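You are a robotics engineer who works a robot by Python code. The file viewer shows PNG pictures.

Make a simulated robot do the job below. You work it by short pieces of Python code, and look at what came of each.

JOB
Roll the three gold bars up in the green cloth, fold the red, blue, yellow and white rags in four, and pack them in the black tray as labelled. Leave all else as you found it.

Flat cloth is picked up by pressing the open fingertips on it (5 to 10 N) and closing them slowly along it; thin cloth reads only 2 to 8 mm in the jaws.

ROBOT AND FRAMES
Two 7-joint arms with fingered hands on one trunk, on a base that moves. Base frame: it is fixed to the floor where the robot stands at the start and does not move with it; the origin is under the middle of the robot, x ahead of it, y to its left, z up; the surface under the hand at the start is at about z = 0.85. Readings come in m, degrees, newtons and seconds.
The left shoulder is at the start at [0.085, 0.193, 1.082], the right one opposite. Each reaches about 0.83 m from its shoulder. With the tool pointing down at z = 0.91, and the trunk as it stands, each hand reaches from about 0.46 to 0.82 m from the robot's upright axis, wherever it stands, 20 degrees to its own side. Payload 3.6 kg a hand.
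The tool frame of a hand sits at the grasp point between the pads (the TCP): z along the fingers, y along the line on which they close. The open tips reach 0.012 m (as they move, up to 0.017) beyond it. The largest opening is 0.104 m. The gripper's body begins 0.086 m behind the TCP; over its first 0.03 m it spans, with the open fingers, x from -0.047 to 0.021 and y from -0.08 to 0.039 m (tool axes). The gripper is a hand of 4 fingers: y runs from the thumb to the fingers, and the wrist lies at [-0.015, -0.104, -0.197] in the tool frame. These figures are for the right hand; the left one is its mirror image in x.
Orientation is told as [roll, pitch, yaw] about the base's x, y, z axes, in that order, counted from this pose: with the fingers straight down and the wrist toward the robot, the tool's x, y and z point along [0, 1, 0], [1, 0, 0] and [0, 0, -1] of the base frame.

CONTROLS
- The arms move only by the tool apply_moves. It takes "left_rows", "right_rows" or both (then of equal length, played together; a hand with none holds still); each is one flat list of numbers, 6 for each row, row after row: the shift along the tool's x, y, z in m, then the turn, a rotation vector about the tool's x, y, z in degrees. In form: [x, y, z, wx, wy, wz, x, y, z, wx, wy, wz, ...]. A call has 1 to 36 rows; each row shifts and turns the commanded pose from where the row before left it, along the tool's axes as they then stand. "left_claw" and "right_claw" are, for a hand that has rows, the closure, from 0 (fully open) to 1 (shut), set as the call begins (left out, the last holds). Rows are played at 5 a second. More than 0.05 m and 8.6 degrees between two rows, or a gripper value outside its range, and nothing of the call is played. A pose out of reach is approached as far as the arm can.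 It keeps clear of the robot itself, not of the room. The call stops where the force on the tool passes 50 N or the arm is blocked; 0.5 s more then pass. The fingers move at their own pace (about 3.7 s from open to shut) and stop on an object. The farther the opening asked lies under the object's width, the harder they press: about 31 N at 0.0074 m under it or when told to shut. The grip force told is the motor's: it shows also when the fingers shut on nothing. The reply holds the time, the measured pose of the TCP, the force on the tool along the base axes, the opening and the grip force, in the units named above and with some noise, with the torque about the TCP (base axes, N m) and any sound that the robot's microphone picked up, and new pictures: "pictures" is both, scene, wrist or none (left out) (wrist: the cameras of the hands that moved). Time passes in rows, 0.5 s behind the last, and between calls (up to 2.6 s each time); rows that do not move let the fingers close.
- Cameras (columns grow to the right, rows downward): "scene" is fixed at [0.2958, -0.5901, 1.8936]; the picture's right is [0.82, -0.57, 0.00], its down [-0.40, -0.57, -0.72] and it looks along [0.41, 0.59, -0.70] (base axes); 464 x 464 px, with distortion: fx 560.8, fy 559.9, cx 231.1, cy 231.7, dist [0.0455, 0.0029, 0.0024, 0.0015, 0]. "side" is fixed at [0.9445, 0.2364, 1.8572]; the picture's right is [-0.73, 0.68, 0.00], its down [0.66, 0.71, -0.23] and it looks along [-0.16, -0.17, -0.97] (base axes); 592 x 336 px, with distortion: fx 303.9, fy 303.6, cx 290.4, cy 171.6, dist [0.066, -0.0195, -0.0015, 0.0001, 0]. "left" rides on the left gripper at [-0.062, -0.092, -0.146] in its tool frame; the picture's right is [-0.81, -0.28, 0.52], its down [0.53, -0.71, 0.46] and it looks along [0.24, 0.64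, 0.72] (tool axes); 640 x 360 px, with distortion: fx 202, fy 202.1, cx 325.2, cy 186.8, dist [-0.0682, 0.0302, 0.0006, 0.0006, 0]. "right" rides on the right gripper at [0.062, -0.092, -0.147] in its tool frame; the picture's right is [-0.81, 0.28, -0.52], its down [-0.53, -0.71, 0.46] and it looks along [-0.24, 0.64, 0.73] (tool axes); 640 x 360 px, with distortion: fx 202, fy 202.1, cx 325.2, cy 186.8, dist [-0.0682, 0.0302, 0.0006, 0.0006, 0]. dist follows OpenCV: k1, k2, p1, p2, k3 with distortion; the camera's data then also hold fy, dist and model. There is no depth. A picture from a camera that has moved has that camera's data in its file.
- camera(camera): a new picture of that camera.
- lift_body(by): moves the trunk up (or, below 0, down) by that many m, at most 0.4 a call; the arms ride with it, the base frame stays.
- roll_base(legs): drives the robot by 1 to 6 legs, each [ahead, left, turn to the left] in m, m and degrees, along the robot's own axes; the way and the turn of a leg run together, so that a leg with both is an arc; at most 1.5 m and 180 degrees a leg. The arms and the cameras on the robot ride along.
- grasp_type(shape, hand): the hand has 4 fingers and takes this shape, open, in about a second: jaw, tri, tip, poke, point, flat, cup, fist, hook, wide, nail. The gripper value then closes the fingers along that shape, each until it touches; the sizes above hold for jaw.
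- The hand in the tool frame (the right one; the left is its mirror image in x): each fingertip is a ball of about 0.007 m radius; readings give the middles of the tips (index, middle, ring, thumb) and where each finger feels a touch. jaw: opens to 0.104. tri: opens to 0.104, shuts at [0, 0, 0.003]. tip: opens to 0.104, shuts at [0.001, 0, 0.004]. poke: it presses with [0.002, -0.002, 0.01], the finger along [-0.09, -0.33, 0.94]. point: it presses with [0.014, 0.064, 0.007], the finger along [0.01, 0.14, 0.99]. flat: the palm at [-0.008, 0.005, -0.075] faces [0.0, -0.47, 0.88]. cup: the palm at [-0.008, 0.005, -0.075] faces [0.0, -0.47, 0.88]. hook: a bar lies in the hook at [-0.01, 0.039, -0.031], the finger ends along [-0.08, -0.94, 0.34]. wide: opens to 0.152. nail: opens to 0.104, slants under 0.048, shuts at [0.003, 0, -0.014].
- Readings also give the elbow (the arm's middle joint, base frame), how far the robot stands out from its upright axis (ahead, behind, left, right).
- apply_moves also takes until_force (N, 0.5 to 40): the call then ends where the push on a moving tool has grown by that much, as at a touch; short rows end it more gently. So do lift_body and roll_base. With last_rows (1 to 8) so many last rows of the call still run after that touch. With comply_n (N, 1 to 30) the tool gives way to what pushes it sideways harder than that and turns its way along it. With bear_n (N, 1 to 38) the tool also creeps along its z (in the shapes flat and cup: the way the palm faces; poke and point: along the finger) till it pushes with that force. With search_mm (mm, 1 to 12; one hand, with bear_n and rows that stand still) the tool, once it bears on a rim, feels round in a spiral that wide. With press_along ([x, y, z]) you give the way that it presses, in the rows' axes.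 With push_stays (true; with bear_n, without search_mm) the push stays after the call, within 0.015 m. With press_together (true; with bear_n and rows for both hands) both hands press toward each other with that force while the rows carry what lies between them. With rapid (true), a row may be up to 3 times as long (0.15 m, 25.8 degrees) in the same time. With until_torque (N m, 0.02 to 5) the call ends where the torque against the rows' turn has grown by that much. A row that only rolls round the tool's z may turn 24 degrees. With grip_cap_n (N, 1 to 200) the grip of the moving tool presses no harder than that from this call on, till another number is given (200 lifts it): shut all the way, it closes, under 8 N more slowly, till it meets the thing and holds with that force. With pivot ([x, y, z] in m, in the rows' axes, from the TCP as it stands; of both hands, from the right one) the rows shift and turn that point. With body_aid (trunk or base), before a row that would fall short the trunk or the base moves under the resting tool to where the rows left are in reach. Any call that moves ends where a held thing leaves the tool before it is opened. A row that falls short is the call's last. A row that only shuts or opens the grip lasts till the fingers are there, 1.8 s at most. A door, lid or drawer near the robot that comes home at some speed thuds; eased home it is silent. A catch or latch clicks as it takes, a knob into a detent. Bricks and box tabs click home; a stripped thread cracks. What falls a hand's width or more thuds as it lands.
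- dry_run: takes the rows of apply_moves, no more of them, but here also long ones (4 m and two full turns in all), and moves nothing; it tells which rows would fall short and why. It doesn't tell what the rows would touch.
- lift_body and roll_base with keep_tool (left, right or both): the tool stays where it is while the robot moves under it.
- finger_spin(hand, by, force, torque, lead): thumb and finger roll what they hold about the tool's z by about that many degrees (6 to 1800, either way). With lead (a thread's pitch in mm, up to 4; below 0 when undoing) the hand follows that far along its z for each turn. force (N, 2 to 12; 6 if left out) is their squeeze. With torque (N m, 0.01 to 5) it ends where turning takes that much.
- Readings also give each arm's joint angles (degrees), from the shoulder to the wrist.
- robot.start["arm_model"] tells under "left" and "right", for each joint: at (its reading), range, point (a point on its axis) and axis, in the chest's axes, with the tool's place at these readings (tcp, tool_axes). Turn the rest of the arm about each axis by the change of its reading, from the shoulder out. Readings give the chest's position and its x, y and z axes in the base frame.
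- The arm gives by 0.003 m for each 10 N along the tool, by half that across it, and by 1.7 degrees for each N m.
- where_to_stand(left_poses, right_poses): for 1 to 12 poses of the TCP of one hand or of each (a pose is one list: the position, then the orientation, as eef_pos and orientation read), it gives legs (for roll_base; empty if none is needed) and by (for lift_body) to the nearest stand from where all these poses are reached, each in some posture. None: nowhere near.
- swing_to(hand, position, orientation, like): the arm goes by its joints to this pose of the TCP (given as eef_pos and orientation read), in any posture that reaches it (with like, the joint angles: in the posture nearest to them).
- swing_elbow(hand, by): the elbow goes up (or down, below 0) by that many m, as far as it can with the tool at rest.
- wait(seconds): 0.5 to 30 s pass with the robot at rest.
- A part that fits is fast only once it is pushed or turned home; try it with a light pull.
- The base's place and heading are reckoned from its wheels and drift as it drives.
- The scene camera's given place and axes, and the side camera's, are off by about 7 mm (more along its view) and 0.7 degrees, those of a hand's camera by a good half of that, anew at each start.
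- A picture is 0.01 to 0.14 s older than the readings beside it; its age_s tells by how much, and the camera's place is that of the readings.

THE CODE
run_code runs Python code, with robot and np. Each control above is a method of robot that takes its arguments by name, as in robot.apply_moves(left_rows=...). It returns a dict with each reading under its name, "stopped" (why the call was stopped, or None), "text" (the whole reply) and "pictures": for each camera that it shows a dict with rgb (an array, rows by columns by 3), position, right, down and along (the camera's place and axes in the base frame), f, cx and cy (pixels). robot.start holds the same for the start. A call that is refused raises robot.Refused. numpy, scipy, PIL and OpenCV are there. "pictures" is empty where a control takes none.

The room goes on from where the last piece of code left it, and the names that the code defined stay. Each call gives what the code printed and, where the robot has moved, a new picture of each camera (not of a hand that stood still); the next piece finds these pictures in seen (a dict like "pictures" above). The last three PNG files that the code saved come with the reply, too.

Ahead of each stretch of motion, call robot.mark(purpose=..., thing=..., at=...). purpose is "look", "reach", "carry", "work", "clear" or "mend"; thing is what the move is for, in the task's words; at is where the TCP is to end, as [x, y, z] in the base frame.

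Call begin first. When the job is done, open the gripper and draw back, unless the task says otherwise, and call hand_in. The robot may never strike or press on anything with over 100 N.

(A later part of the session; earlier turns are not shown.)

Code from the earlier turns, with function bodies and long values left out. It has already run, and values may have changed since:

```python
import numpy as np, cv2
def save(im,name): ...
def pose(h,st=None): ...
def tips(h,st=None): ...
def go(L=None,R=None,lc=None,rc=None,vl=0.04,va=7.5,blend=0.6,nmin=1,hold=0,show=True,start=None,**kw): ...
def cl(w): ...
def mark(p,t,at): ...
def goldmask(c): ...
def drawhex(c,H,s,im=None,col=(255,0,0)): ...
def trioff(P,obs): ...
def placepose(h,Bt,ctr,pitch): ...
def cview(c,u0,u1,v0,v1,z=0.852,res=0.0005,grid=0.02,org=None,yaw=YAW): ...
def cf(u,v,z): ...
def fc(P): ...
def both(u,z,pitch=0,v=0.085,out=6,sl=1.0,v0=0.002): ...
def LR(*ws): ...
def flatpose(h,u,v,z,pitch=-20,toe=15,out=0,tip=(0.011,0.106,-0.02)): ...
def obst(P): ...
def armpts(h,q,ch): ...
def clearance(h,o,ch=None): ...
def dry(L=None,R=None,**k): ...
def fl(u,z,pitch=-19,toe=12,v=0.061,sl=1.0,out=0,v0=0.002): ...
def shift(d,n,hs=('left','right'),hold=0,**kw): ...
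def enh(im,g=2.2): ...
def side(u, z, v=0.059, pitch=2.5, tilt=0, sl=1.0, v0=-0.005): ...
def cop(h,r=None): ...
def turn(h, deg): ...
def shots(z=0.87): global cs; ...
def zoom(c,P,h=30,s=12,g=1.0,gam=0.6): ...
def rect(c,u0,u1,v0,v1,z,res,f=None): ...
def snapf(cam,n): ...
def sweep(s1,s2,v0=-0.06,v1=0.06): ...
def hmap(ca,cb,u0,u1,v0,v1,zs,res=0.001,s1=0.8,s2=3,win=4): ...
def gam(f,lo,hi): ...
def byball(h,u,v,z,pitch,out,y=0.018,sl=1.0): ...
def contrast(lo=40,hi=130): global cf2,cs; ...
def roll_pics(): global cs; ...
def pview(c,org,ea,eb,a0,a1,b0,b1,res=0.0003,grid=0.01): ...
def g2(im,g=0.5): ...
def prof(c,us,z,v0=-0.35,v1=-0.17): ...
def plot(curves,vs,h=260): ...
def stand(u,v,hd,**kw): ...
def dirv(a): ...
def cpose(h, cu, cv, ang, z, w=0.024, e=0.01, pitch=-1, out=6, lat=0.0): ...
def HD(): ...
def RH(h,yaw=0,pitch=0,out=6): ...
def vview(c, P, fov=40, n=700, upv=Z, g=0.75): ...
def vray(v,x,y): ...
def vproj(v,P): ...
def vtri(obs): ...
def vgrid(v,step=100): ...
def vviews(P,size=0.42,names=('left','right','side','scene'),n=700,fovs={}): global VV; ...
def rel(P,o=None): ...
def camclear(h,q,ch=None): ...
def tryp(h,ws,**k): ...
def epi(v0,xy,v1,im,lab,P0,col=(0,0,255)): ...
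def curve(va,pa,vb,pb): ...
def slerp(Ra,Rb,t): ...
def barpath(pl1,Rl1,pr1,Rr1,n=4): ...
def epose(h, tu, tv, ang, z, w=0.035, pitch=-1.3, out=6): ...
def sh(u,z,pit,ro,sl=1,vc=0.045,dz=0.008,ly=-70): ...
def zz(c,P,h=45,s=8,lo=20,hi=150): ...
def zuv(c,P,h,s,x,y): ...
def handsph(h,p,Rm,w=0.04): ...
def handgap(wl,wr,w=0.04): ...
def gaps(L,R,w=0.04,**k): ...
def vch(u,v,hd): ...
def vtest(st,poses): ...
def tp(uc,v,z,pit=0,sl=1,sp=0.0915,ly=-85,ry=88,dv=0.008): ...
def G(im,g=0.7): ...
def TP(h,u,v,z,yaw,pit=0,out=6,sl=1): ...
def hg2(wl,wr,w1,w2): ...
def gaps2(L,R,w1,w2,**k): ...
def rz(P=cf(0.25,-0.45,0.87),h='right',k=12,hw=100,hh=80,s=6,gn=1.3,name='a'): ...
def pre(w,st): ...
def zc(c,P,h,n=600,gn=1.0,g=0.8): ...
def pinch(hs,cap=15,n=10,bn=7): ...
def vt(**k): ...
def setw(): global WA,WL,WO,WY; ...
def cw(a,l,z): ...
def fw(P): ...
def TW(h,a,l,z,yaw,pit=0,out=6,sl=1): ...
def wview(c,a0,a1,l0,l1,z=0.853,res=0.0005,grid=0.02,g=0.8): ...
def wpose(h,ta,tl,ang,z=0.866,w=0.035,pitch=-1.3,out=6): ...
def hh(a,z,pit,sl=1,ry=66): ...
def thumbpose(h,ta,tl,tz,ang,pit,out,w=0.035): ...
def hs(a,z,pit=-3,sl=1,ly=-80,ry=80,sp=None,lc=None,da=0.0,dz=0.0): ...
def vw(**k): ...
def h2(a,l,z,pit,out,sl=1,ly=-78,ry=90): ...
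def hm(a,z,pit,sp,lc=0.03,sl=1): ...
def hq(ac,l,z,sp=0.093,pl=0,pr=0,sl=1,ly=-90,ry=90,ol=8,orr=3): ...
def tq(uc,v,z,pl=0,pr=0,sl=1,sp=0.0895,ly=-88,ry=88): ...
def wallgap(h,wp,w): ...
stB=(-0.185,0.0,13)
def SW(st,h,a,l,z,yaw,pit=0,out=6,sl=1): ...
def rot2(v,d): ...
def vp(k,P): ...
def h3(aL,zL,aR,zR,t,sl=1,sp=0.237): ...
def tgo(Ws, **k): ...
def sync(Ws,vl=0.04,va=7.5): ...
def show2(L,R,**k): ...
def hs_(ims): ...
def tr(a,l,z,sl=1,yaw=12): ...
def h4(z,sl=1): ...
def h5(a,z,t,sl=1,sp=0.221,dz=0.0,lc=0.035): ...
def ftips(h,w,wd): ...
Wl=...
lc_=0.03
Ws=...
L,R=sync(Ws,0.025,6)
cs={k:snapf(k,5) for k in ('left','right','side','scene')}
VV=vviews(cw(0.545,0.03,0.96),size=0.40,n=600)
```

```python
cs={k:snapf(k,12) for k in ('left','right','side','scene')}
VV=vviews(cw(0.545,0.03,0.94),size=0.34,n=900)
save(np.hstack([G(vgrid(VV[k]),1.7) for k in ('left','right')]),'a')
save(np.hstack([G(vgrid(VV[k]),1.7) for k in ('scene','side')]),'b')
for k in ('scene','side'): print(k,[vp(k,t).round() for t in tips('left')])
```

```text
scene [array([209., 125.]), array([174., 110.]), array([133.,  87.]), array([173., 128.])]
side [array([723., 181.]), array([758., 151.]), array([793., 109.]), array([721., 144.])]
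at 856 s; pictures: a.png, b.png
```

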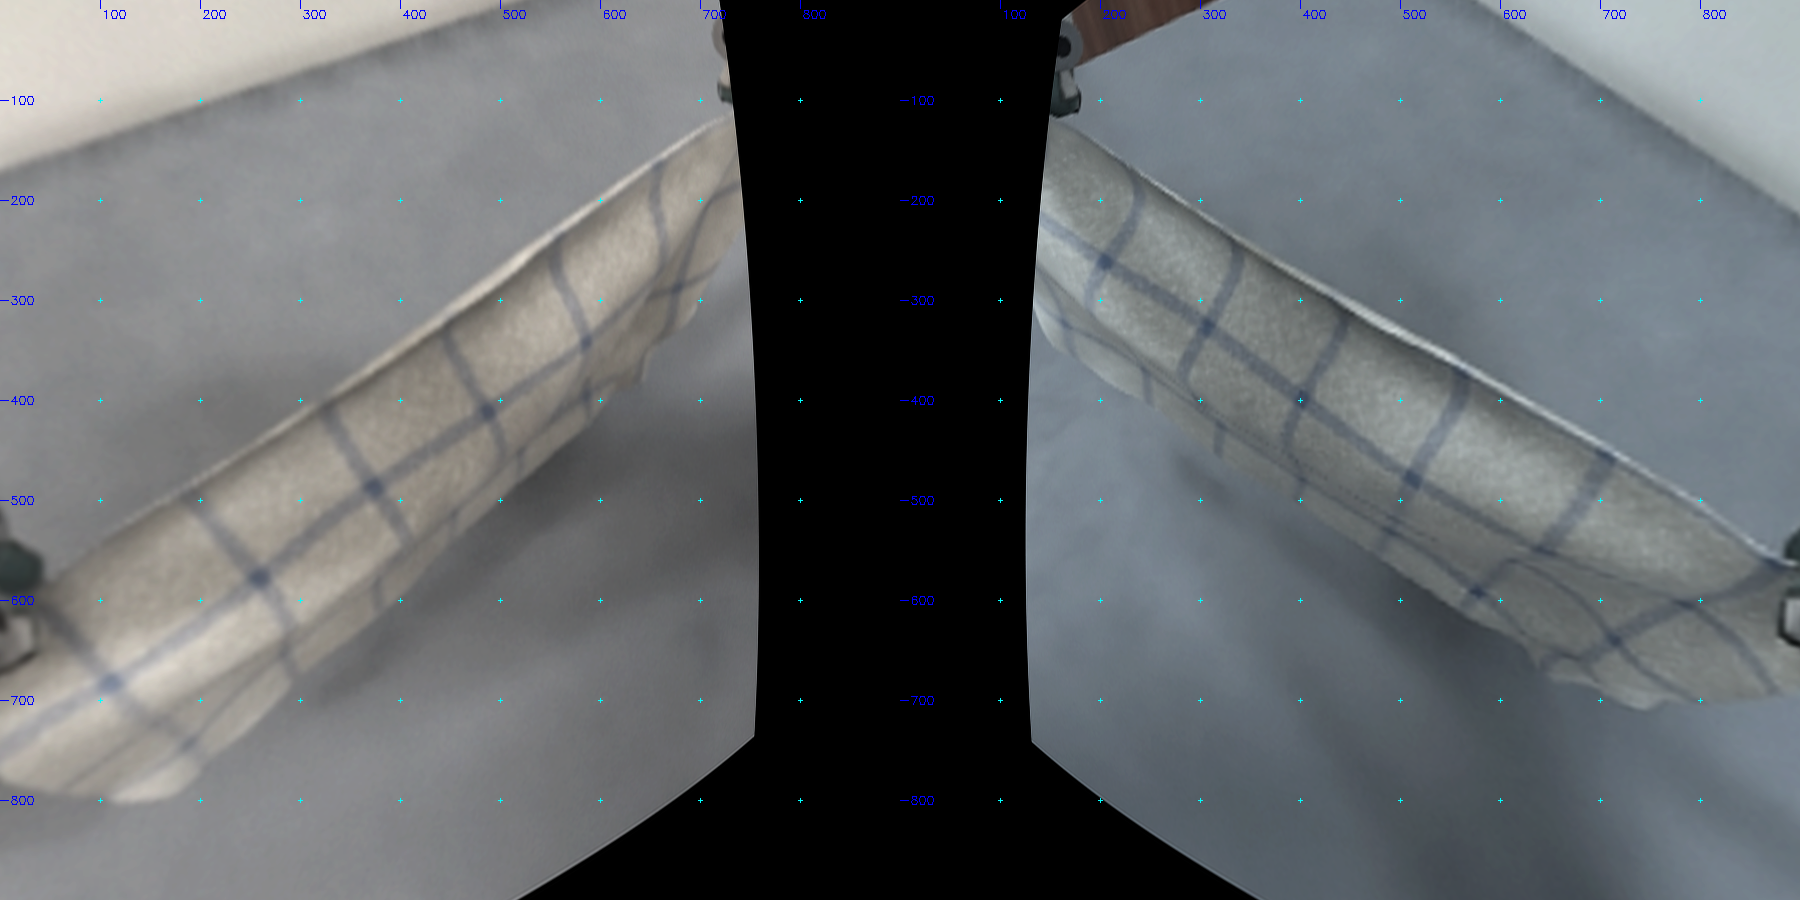

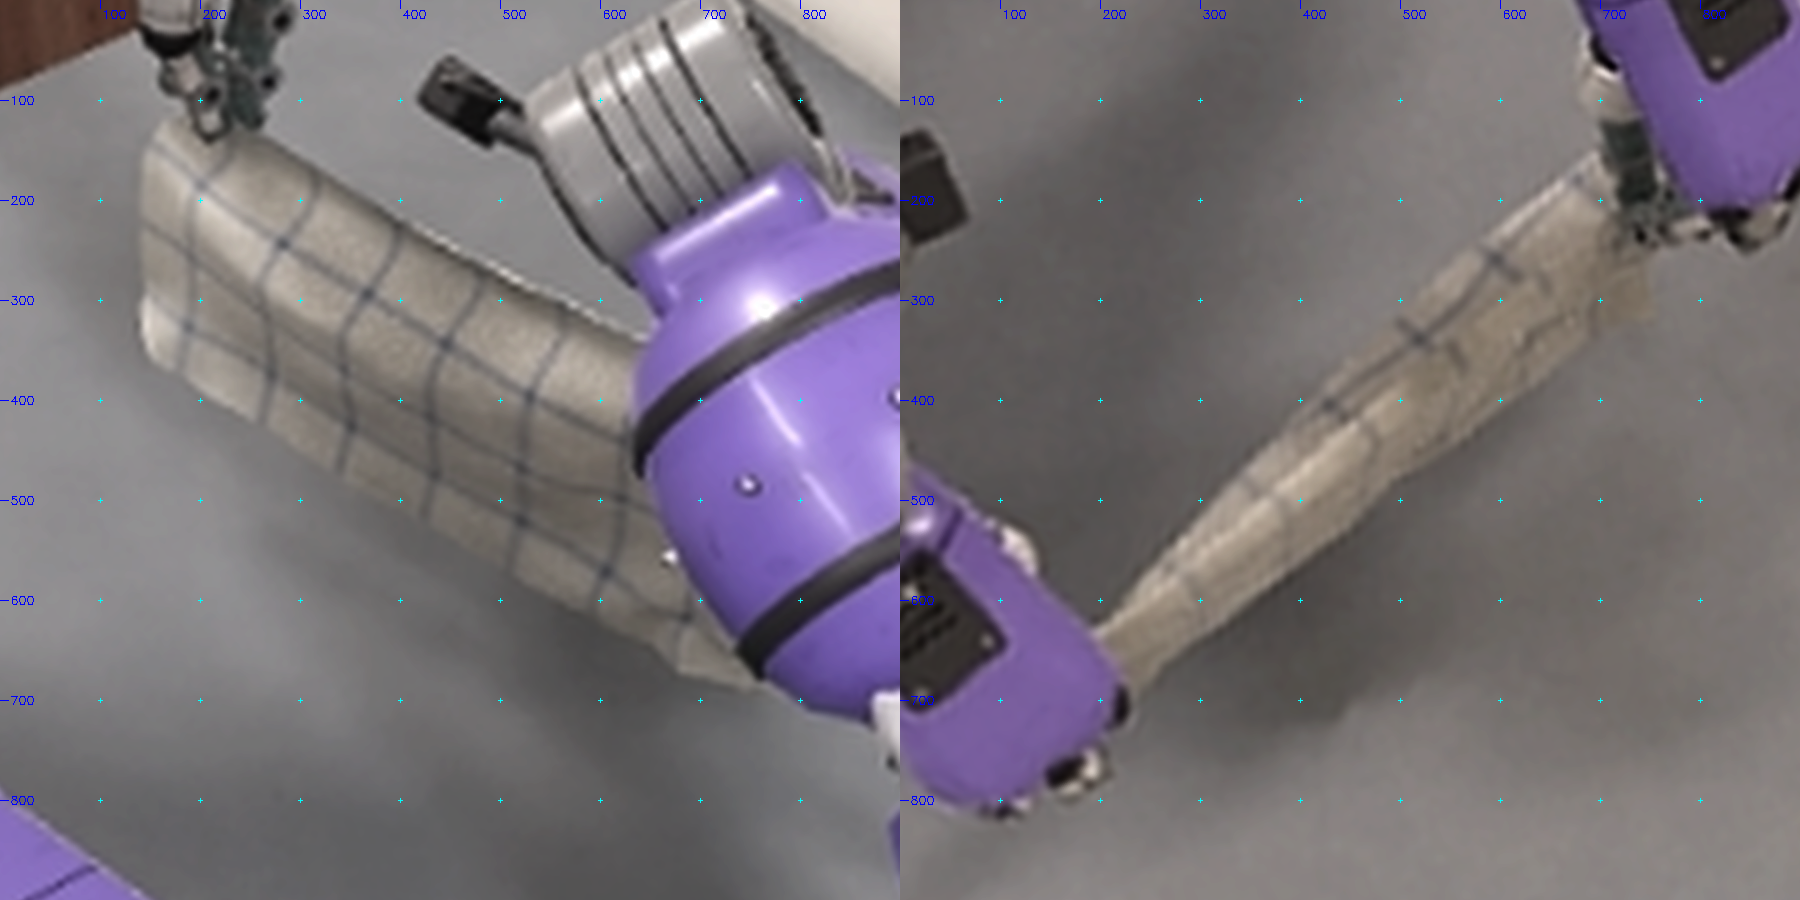

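```python
sx=33
print('row1',vw(left=(260,578),right=(205,262)),vw(left=(373,487),right=(308,325)),vw(left=(487,412),right=(403,400)))
print('row1 scene',vw(left=(260,578),scene=(283-sx,243)),vw(left=(373,487),scene=(368-sx,293)),vw(left=(487,412),scene=(445-sx,343)))
print('hem',vw(left=(297,673),scene=(262-sx,425)),vw(left=(378,615),scene=(340-sx,472)),vw(left=(450,540),scene=(425-sx,520)))
print('hem LR',vw(left=(297,673),right=(248,403)),vw(left=(378,615),right=(318,455)),vw(left=(450,540),right=(400,500)))
print('row3',vw(left=(285,650),scene=(272-sx,378)),vw(left=(382,580),scene=(352-sx,425)),vw(left=(457,515),scene=(435-sx,472)))
for P in (cw(0.545,0.175,0.895),cw(0.575,0.175,0.895),cw(0.545,0.03,0.895),cw(0.565,0.03,0.895)): print(vp('side',P).round())
```

```text
row1 (array([0.522, 0.11 , 1.007]), [0.0, 0.0]) (array([0.527, 0.072, 1.001]), [0.0003, 0.0003]) (array([0.525, 0.032, 1.   ]), [0.0002, 0.0002])
row1 scene (array([0.522, 0.109, 1.013]), [0.0019, 0.0019]) (array([0.527, 0.072, 1.006]), [0.002, 0.002]) (array([0.525, 0.033, 1.005]), [0.0018, 0.0018])
hem (array([0.52 , 0.122, 0.915]), [0.0001, 0.0001]) (array([0.521, 0.085, 0.91 ]), [0.0023, 0.0023]) (array([0.527, 0.045, 0.906]), [0.0008, 0.0008])
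hem LR (array([0.52 , 0.122, 0.912]), [0.0007, 0.0007]) (array([0.522, 0.086, 0.901]), [0.0005, 0.0005]) (array([0.528, 0.044, 0.901]), [0.0005, 0.0005])
row3 (array([0.523, 0.119, 0.939]), [0.0007, 0.0007]) (array([0.523, 0.079, 0.938]), [0.0017, 0.0017]) (array([0.527, 0.042, 0.933]), [0.0023, 0.0023])
[726. 249.]
[775. 304.]
[450. 474.]
[483. 512.]
at 856 s; pictures: none, as the robot has not moved
```

```python
sp=0.2575
Wb=[hm(0.58,1.025,-2,sp,lc_),hm(0.597,1.003,-4,sp,lc_),hm(0.579,0.985,-6,sp,lc_),hm(0.528,0.94,-10,sp,lc_),hm(0.479,0.898,-14,sp,lc_),hm(0.462,0.877,-15,sp,lc_,0.7)]
L,R=sync(Wb,0.025,6)
if dry(L,R,vl=0.025,va=6):
    mark('work','white rag, first fold',Wb[-1][0][0])
    go(L,R,vl=0.025,va=6)
    cs={k:snapf(k,6) for k in ('left','right','side','scene')}
    save(hs_([wview(cs[k],0.42,0.64,-0.14,0.21,res=0.0005,g=1.4) for k in ('side','scene')]),'a')
    save(hs_([wview(cs[k],0.42,0.64,-0.14,0.21,res=0.0005,g=1.4) for k in ('left','right')]),'b')
```

```text
14 rows: every row is in reach
   left low elbow [0.257 0.54  1.005] end q [ 57.  58. -51. 139.  11. -76.  71.] err 0.0002 clear (np.float64(0.098), 'bulb', 'table', 13)
   right low elbow [ 0.646 -0.221  1.013] end q [ 76.  49. -73. 137.   8. -86.  81.] err 0.0002 clear (np.float64(0.041), 'bulb', 'tray', 13)
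   arm to arm (np.float64(0.101), 'cam', 'cam', 0)
t 859.6 stopped: None
  left [0.628  0.3845 0.8766] [ -4.1 -14.9  22.7] F [0.3, 0.5, 0.1] w 0.0 g 14.8 elb [0.258, 0.539, 1.002]
  right [0.7263 0.147  0.8773] [  3.9 -14.5  22.9] F [-0.8, 0.2, 0.5] w 0.0 g 14.8 elb [0.647, -0.222, 1.014]
at 860 s; pictures: scene, right, left, side, a.png, b.png
```

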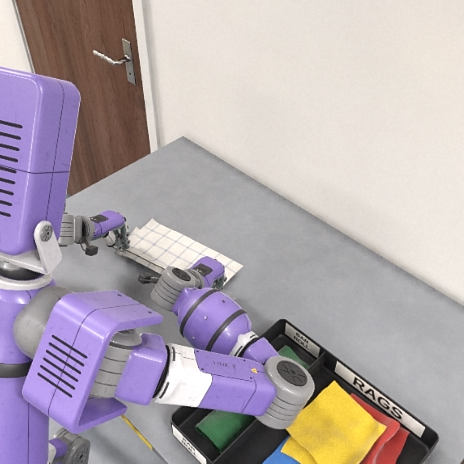

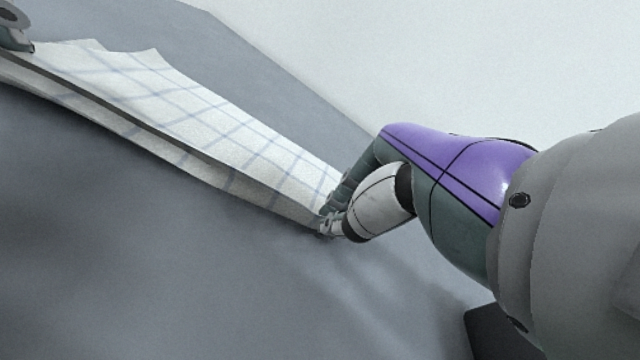

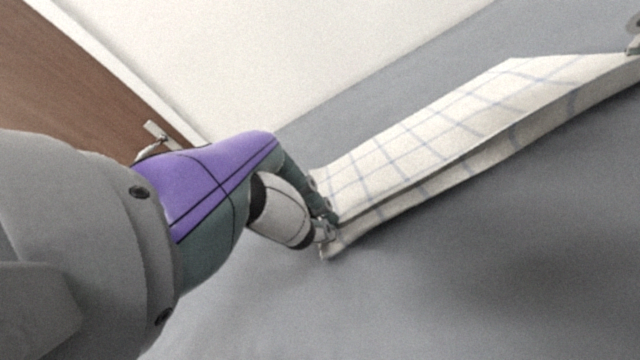

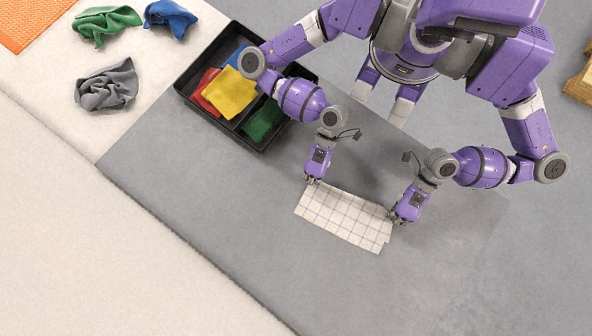

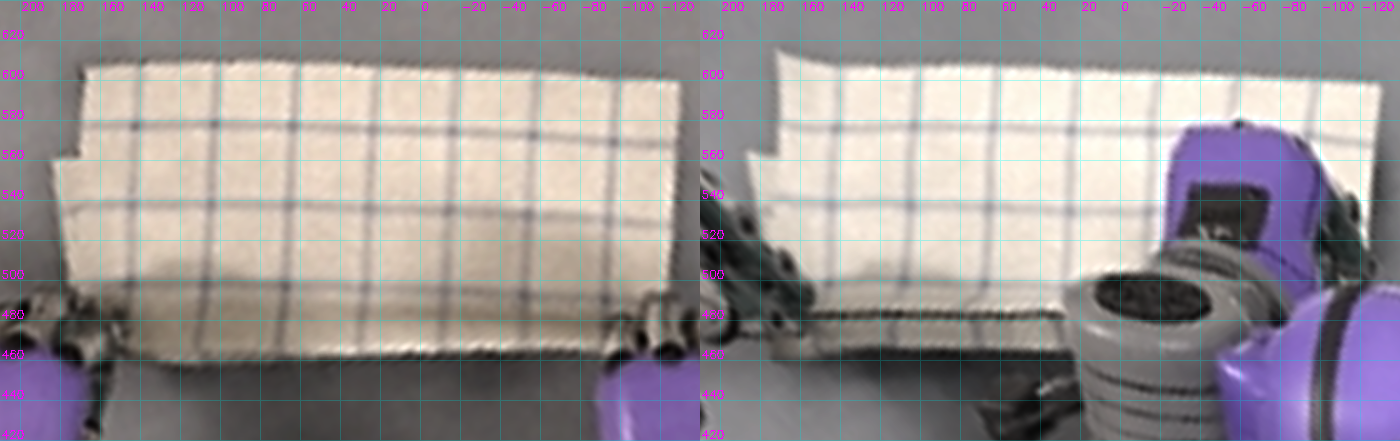

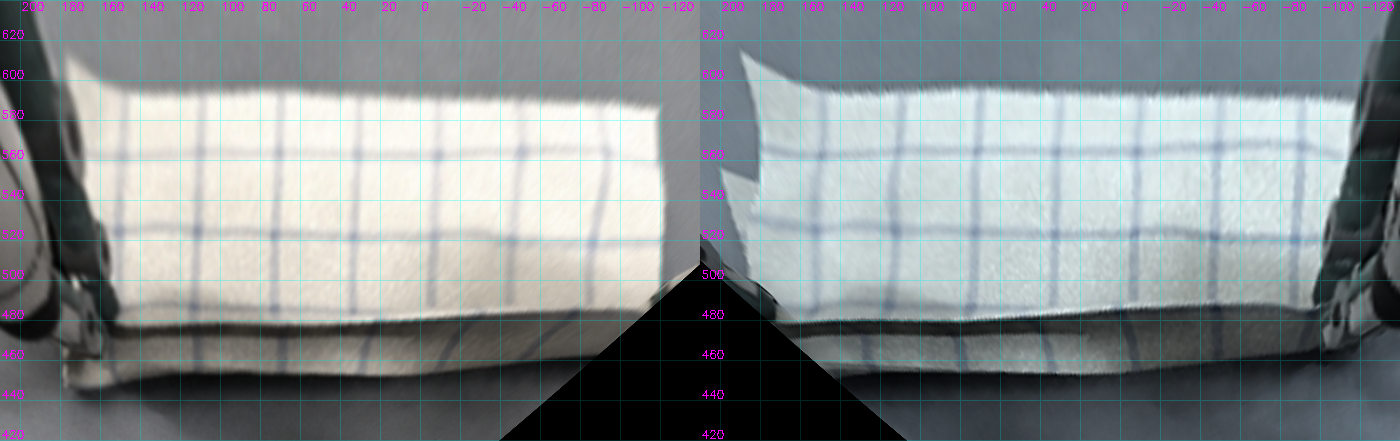

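```python
def hm2(a,z,pit,yw,sp=0.2575,sl=1): return TW('left',a,lc_+sp/2,z,-yw,pit,5,sl),TW('right',a,lc_-sp/2,z,yw,pit,5,sl)
for pit,yw in ((-8,14),(-4,10),(0,6)):
    Wc=[hm2(0.448,0.897,(pit-15)/2,yw/2),hm2(0.43,0.897,pit,yw),hm2(0.417,0.877,pit,yw,sl=0.7)]
    L,R=sync(Wc,0.012,5); print(pit,yw); dry(L,R,vl=0.012,va=5)
```

```text
-8 14
10 rows: every row is in reach
   left low elbow [0.258 0.539 1.003] end q [ 62.  69. -55. 142.  29. -62.  62.] err 0.0028 clear (np.float64(0.098), 'bulb', 'table', 0)
   right low elbow [ 0.647 -0.222  1.014] end q [ 78.  57. -73. 142.  23. -73.  71.] err 0.0019 clear (np.float64(0.043), 'bulb', 'tray', 0)
   arm to arm (np.float64(0.103), 'cam', 'cam', 0)
-4 10
10 rows: every row is in reach
   left low elbow [0.258 0.539 1.003] end q [ 60.  65. -50. 142.  32. -72.  62.] err 0.0006 clear (np.float64(0.098), 'bulb', 'table', 0)
   right low elbow [ 0.647 -0.222  1.014] end q [ 79.  54. -71. 141.  27. -80.  73.] err 0.0001 clear (np.float64(0.043), 'bulb', 'tray', 0)
   arm to arm (np.float64(0.103), 'cam', 'cam', 0)
0 6
10 rows: every row is in reach
   left low elbow [0.258 0.539 1.003] end q [ 62.  61. -49. 141.  35. -79.  63.] err 0.0002 clear (np.float64(0.098), 'bulb', 'table', 0)
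   right low elbow [ 0.647 -0.222  1.014] end q [ 80.  52. -69. 140.  32. -86.  75.] err 0.0002 clear (np.float64(0.043), 'bulb', 'tray', 0)
   arm to arm (np.float64(0.103), 'cam', 'cam', 0)
at 860 s; pictures: scene, side
```

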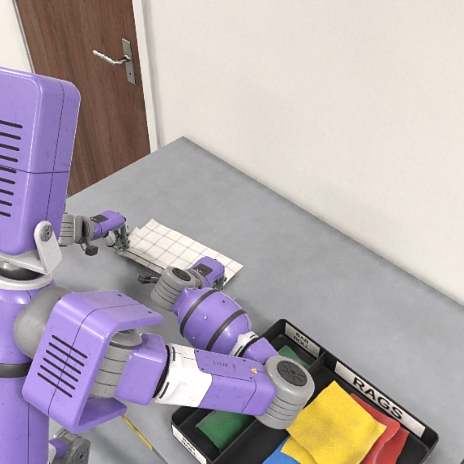

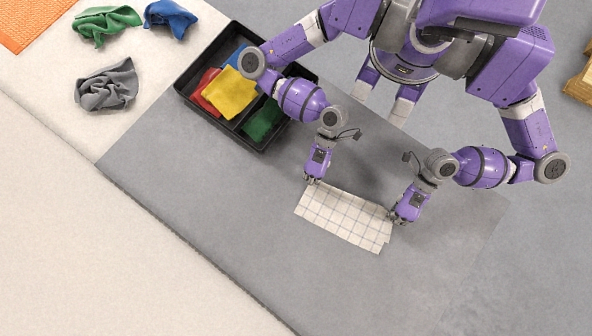

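```python
Wc=[hm2(0.447,0.902,-9,6),hm2(0.428,0.90,-3,13),hm2(0.415,0.877,-3,14,sl=0.7)]
L,R=sync(Wc,0.012,5)
mark('work','white rag, first fold',Wc[-1][0][0])
go(L,R,vl=0.012,va=5)
cs={k:snapf(k,6) for k in ('left','right','side','scene')}
save(hs_([wview(cs[k],0.38,0.60,-0.14,0.21,res=0.0005,g=1.4) for k in ('side','scene')]),'a')
save(hs_([wview(cs[k],0.38,0.60,-0.14,0.21,res=0.0005,g=1.4) for k in ('left','right')]),'b')
```

```text
t 862.4 stopped: None
  left [0.5833 0.3669 0.8771] [-5.1 -3.1  8.9] F [0.4, -0.3, 0.0] w 0.0 g 15.6 elb [0.238, 0.559, 1.047]
  right [0.6824 0.1298 0.8767] [ 4.8 -3.4 36.5] F [-0.9, 0.5, 0.6] w 0.0 g 15.3 elb [0.643, -0.25, 1.039]
at 862 s; pictures: scene, right, left, side, a.png, b.png
```

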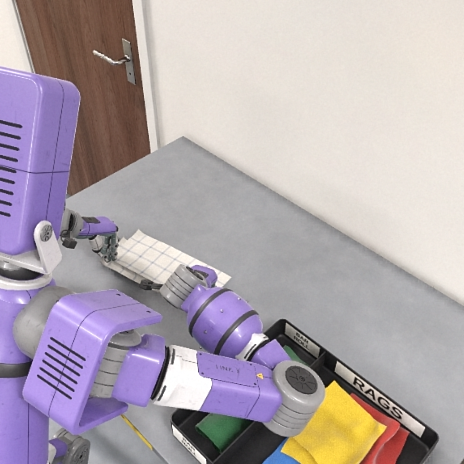

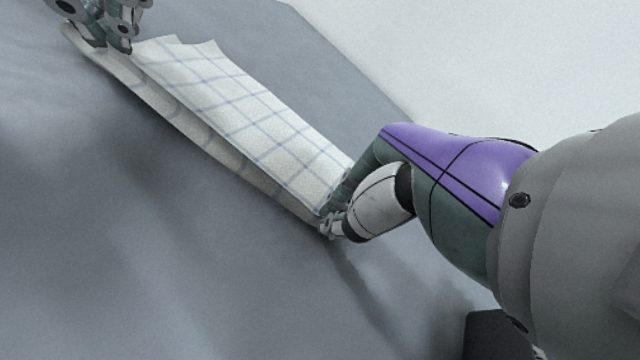

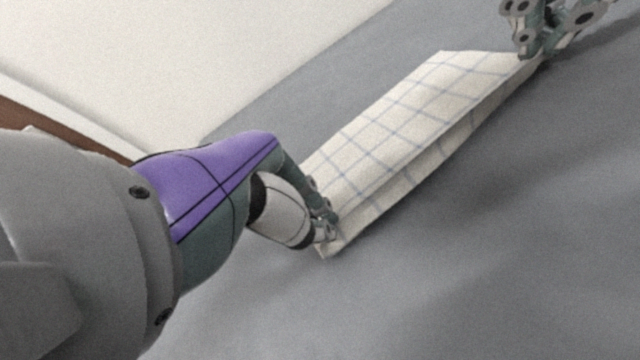

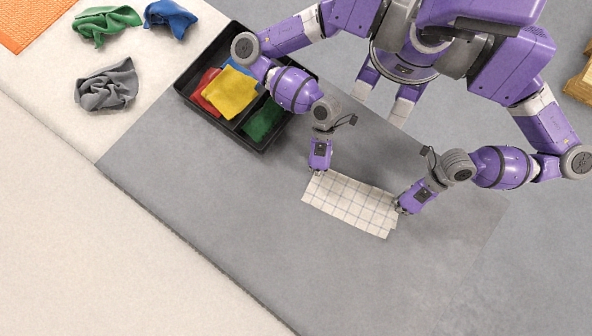

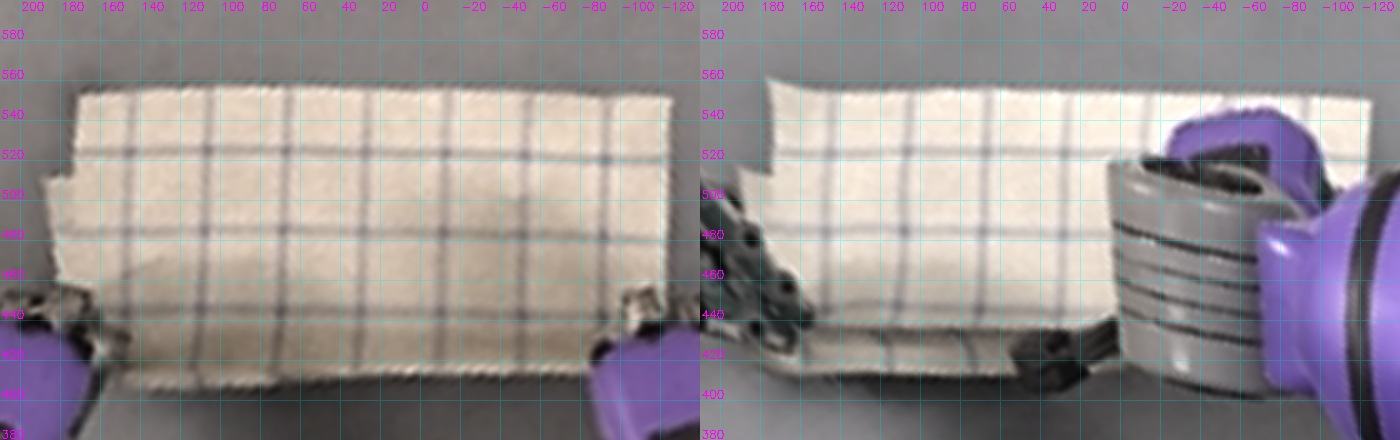

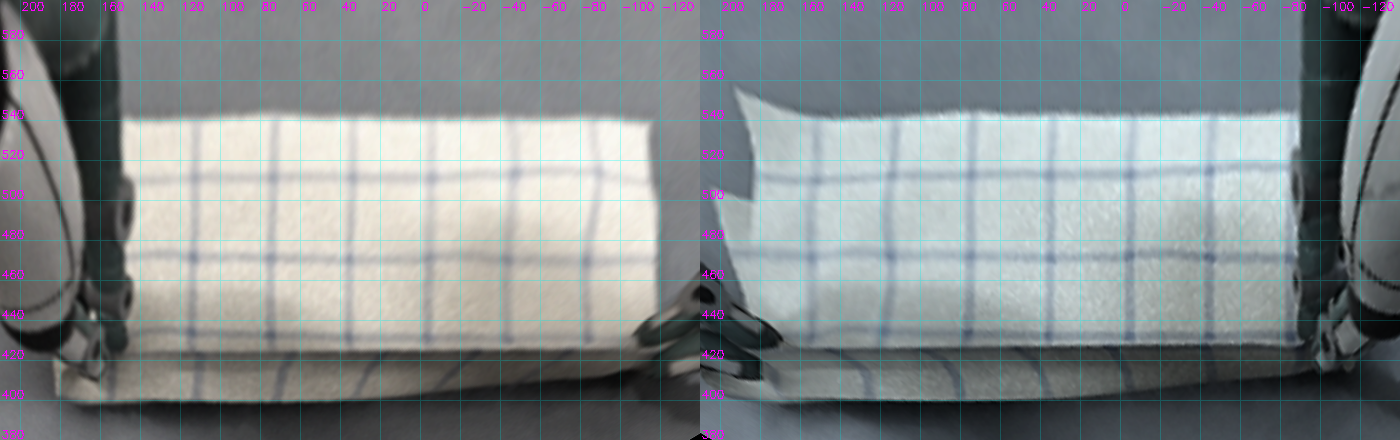

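```python
Wa=[hm2(0.425,0.93,6,8),hm2(0.435,0.99,18,2),hm2(0.44,1.025,27,0,sl=0.8)]
Wb=[hm2(0.43,1.0,27,0),hm2(0.452,0.977,27,0),hm2(0.50,0.958,27,0),hm2(0.548,0.91,26,0),hm2(0.576,0.877,25,0,sl=0.7)]
L,R=sync(Wa+Wb,0.022,5); ok=dry(L,R,vl=0.022,va=5)
print(vtest(stB,{'left':[w[0] for w in Wa+Wb],'right':[w[1] for w in Wa+Wb]}))
if ok:
    L,R=sync(Wa,0.022,5)
    mark('mend','white rag, first fold',Wb[-1][0][0])
    go(L,R,vl=0.022,va=5)
    for i in range(4): snapf('side',3)
    cs={k:snapf(k,8) for k in ('left','right','side','scene')}
    VV=vviews(cw(0.44,0.03,0.94),size=0.36,n=800)
    save(np.hstack([G(vgrid(VV[k]),1.6) for k in ('left','right')]),'a')
    save(np.hstack([G(vgrid(VV[k]),1.6) for k in ('scene','side')]),'b')
```

```text
22 rows: every row is in reach
   left low elbow [0.428 0.504 1.045] end q [ 90.  34. -55.  82.  59. -91.  40.] err 0.0001 clear (np.float64(0.133), 'j7', 'table', 0)
   right low elbow [ 0.644 -0.25   1.04 ] end q [ 97.  28. -66.  80.  63. -88.  48.] err 0.0001 clear (np.float64(0.07), 'bulb', 'tray', 0)
   arm to arm (np.float64(0.107), 'cam', 'cam', 9)
{'left': ('err 0.000/0', 'cam', np.float64(0.089), (np.float64(0.142), 'elbow', 'table', 7), array([ 91.,  35., -57.,  83.,  60., -90.,  42.])), 'right': ('err 0.000/0', 'cam', np.float64(0.094), (np.float64(0.095), 'elbow', 'tray', 7), array([ 97.,  29., -66.,  81.,  63., -88.,  48.]))}
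t 865.1 stopped: None
  left [0.6065 0.3771 1.0254] [-4.9 26.9 22.6] F [0.0, 0.1, -0.2] w 0.0 g 15.0 elb [0.375, 0.556, 1.124]
  right [0.7056 0.139  1.0248] [ 5.1 27.1 23. ] F [-0.7, -0.1, 0.2] w 0.0 g 15.1 elb [0.708, -0.166, 1.152]
at 872 s; pictures: scene, right, left, side, a.png, b.png
```

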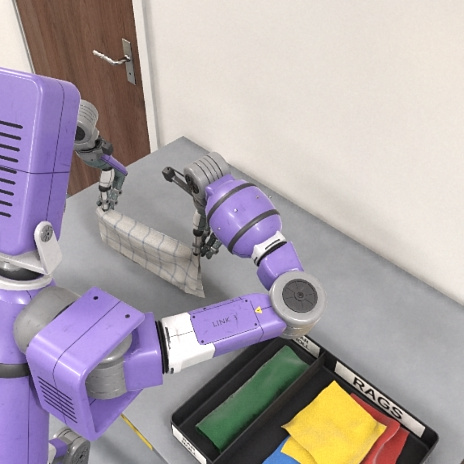

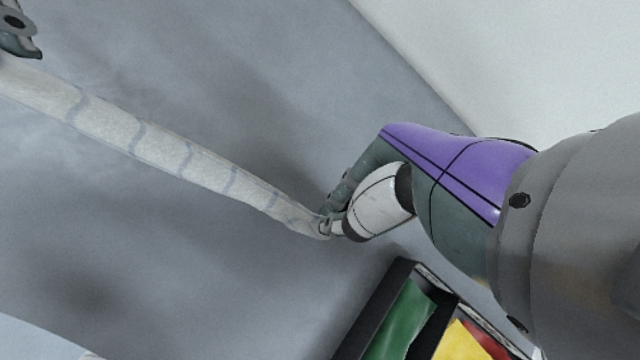

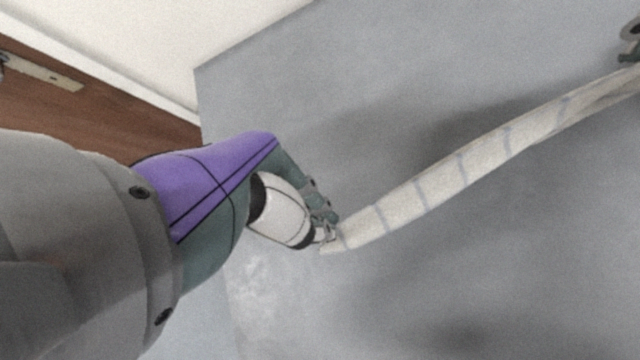

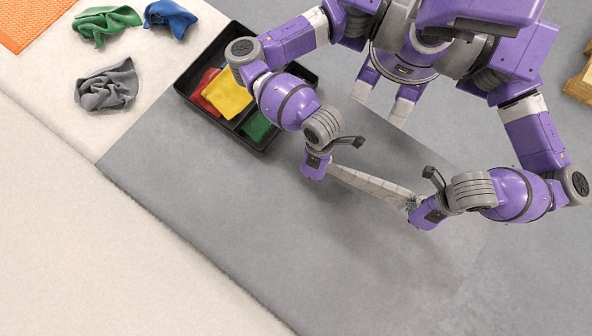

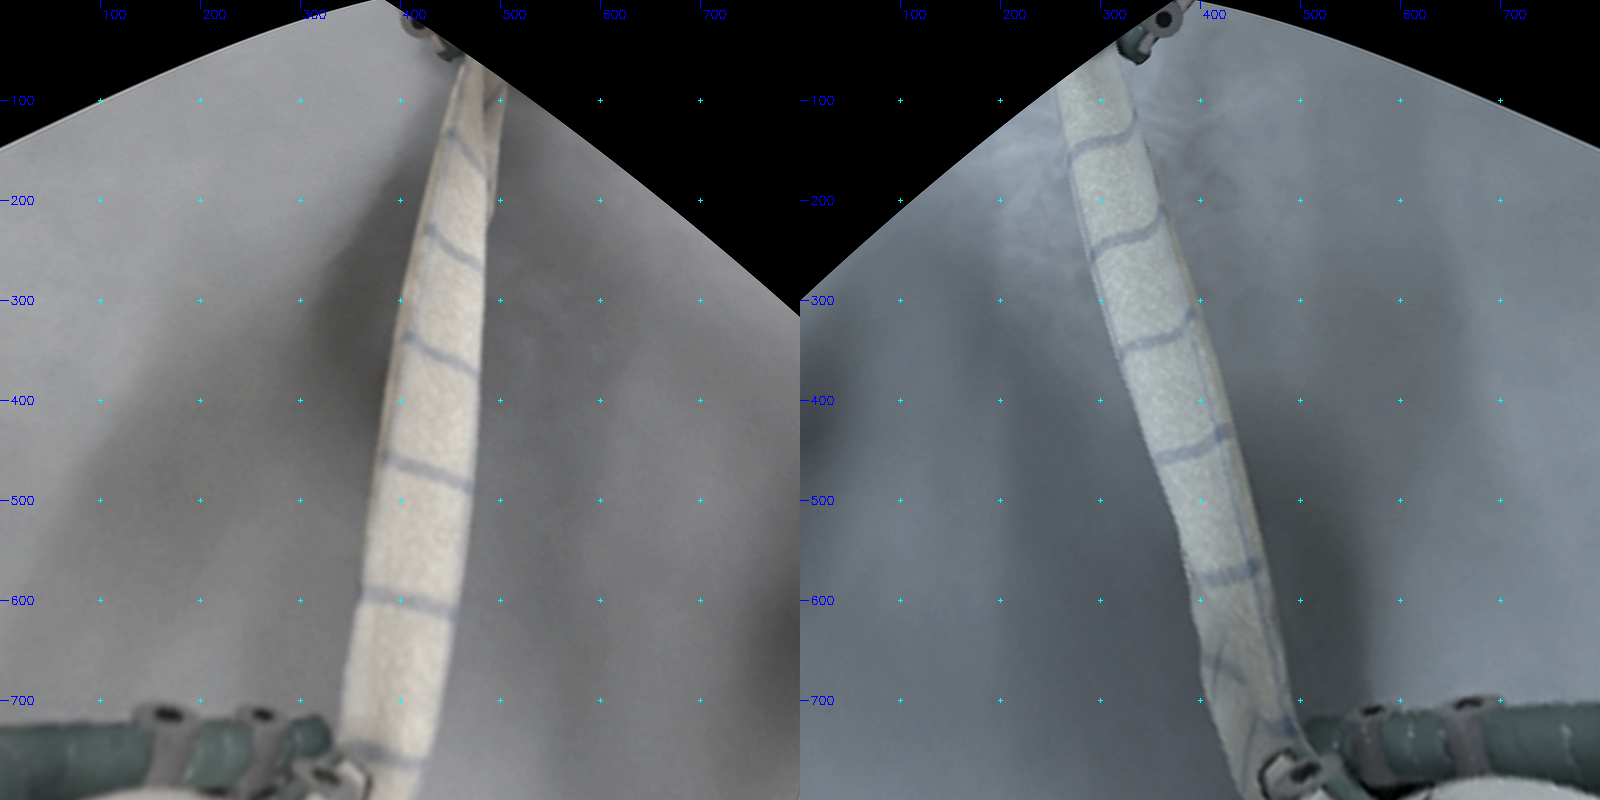

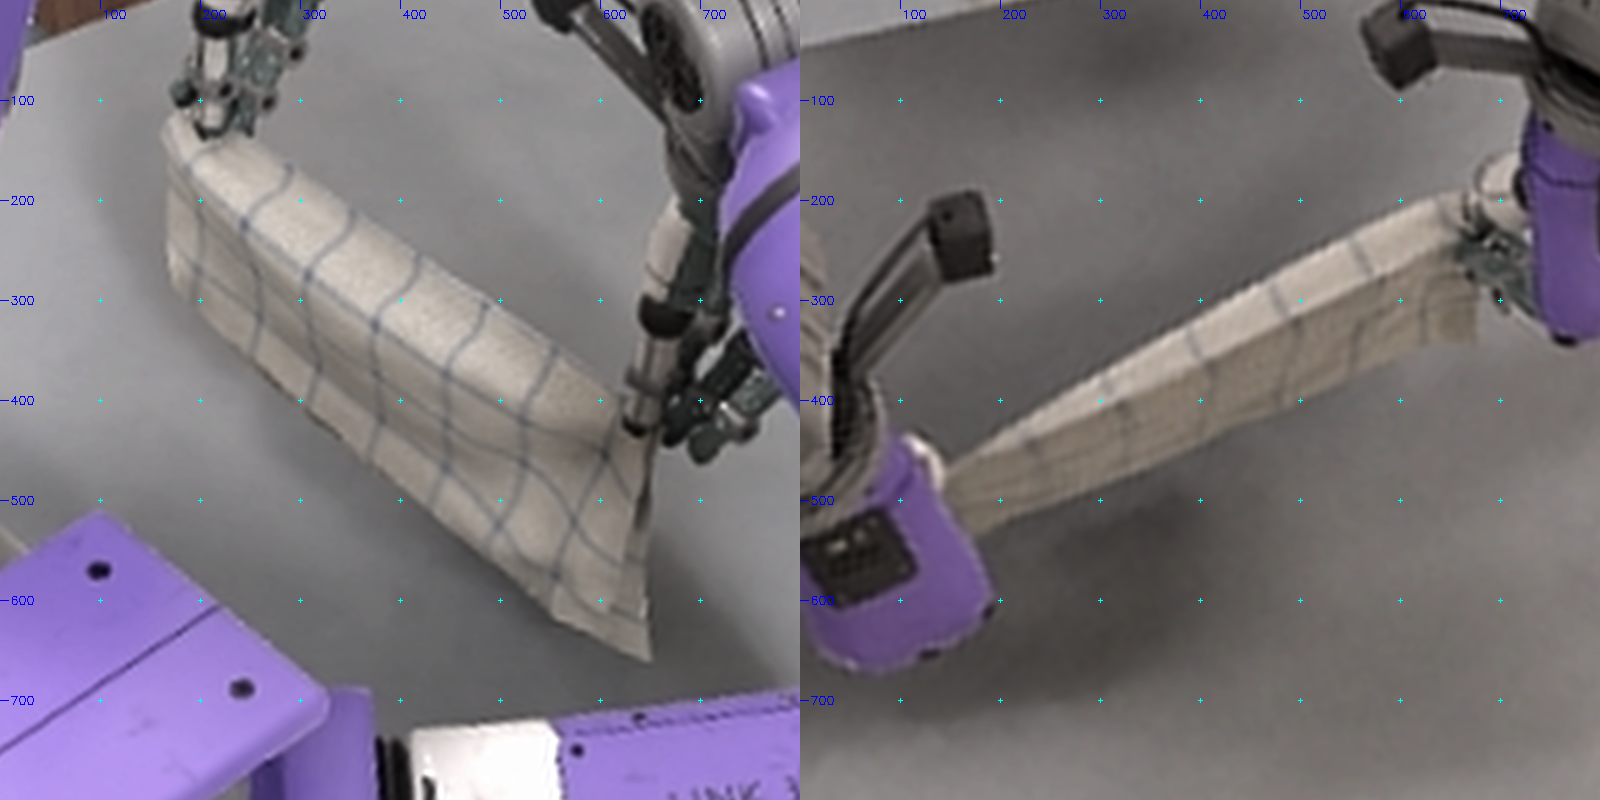

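```python
cs={k:snapf(k,16) for k in ('side','scene')}
save(hs_([zc(cs['scene'],cw(0.44,-0.09,0.935),32,n=900,g=1.6),zc(cs['scene'],cw(0.43,0.13,0.94),36,n=900,g=1.6)]),'a')
```

```text
at 879 s; pictures: a.png
```

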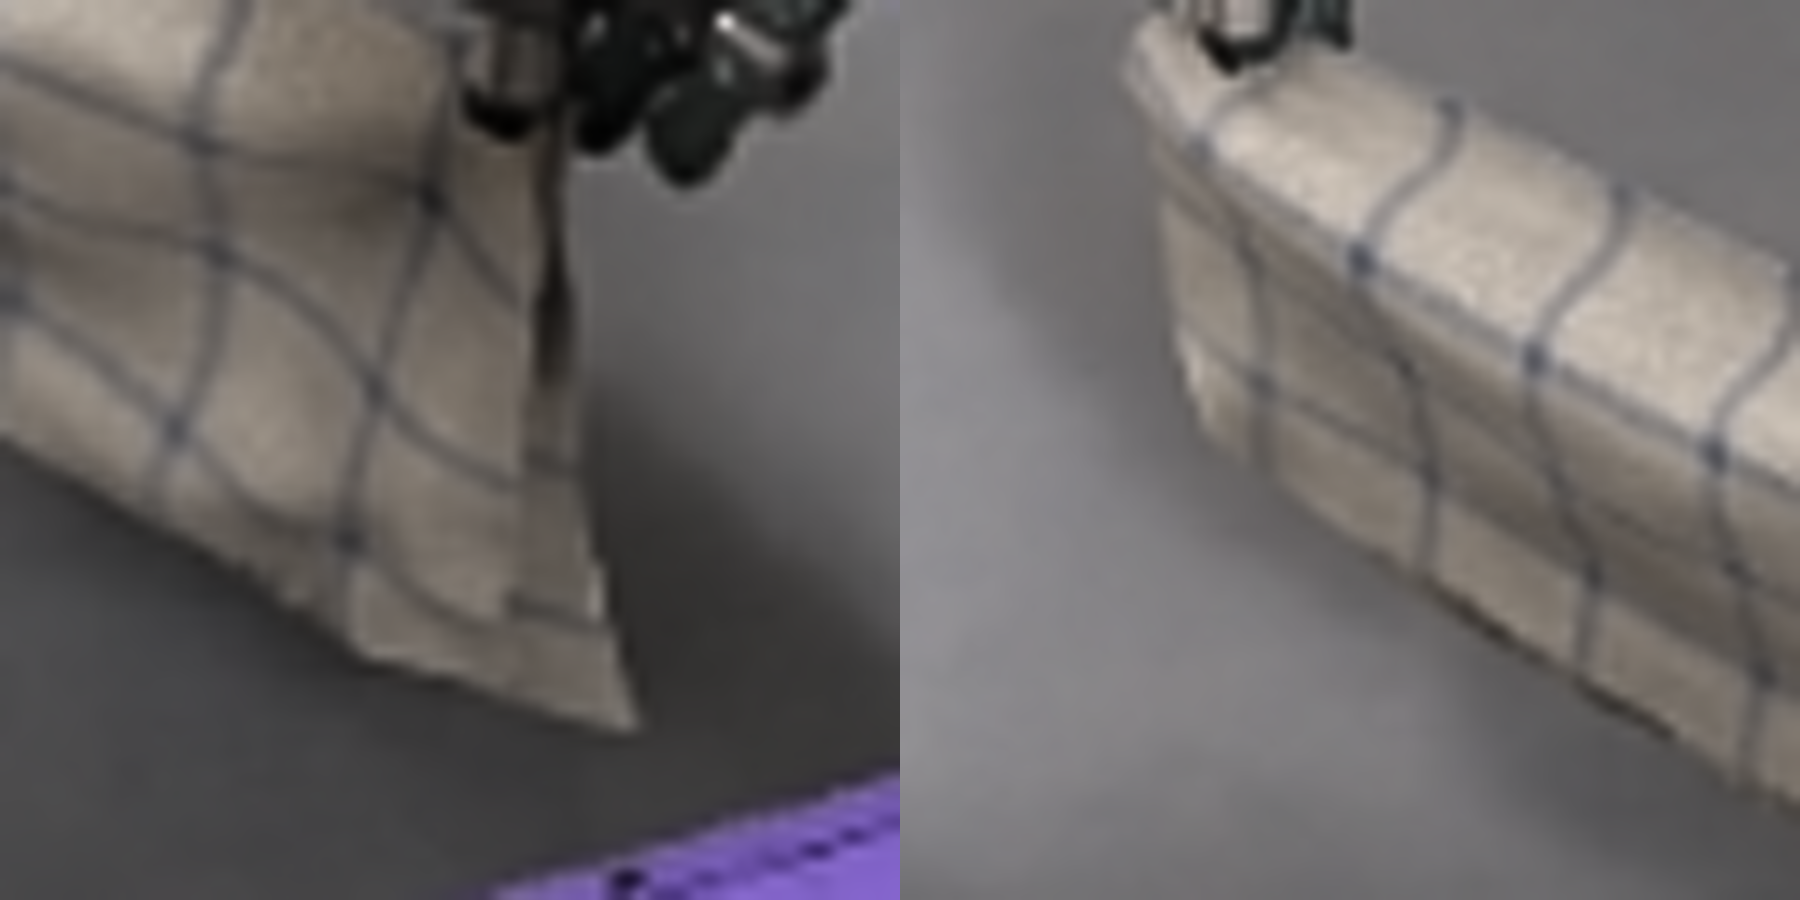

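```python
Wb=[hm2(0.422,1.006,24,0),hm2(0.442,0.987,23,0),hm2(0.495,0.948,23,0),hm2(0.548,0.903,23,0),hm2(0.574,0.877,23,0,sl=0.7)]
L,R=sync(Wb,0.024,5)
if dry(L,R,vl=0.024,va=5):
    mark('work','white rag, first fold',Wb[-1][0][0])
    go(L,R,vl=0.024,va=5)
    cs={k:snapf(k,6) for k in ('left','right','side','scene')}
    save(hs_([wview(cs[k],0.40,0.62,-0.14,0.21,res=0.0005,g=1.5) for k in ('side','scene')]),'a')
    save(hs_([wview(cs[k],0.40,0.62,-0.14,0.21,res=0.0005,g=1.4) for k in ('left','right')]),'b')
```

```text
14 rows: every row is in reach
   left low elbow [0.42  0.519 1.068] end q [ 96.  38. -65.  85.  65. -85.  44.] err 0.0001 clear (np.float64(0.151), 'j7', 'table', 13)
   right low elbow [ 0.709 -0.112  1.091] end q [103.  32. -77.  83.  68. -81.  53.] err 0.0001 clear (np.float64(0.122), 'fore', 'tray', 13)
   arm to arm (np.float64(0.107), 'cam', 'cam', 2)
t 885.5 stopped: None
  left [0.7294 0.428  0.8767] [-5.  22.9 22.8] F [0.1, 0.1, -0.4] w 0.0 g 14.8 elb [0.419, 0.522, 1.075]
  right [0.83   0.1908 0.877 ] [ 5.1 23.  22.7] F [-0.5, -0.1, 0.5] w 0.0 g 15.1 elb [0.708, -0.112, 1.09]
at 889 s; pictures: scene, right, left, side, a.png, b.png
```

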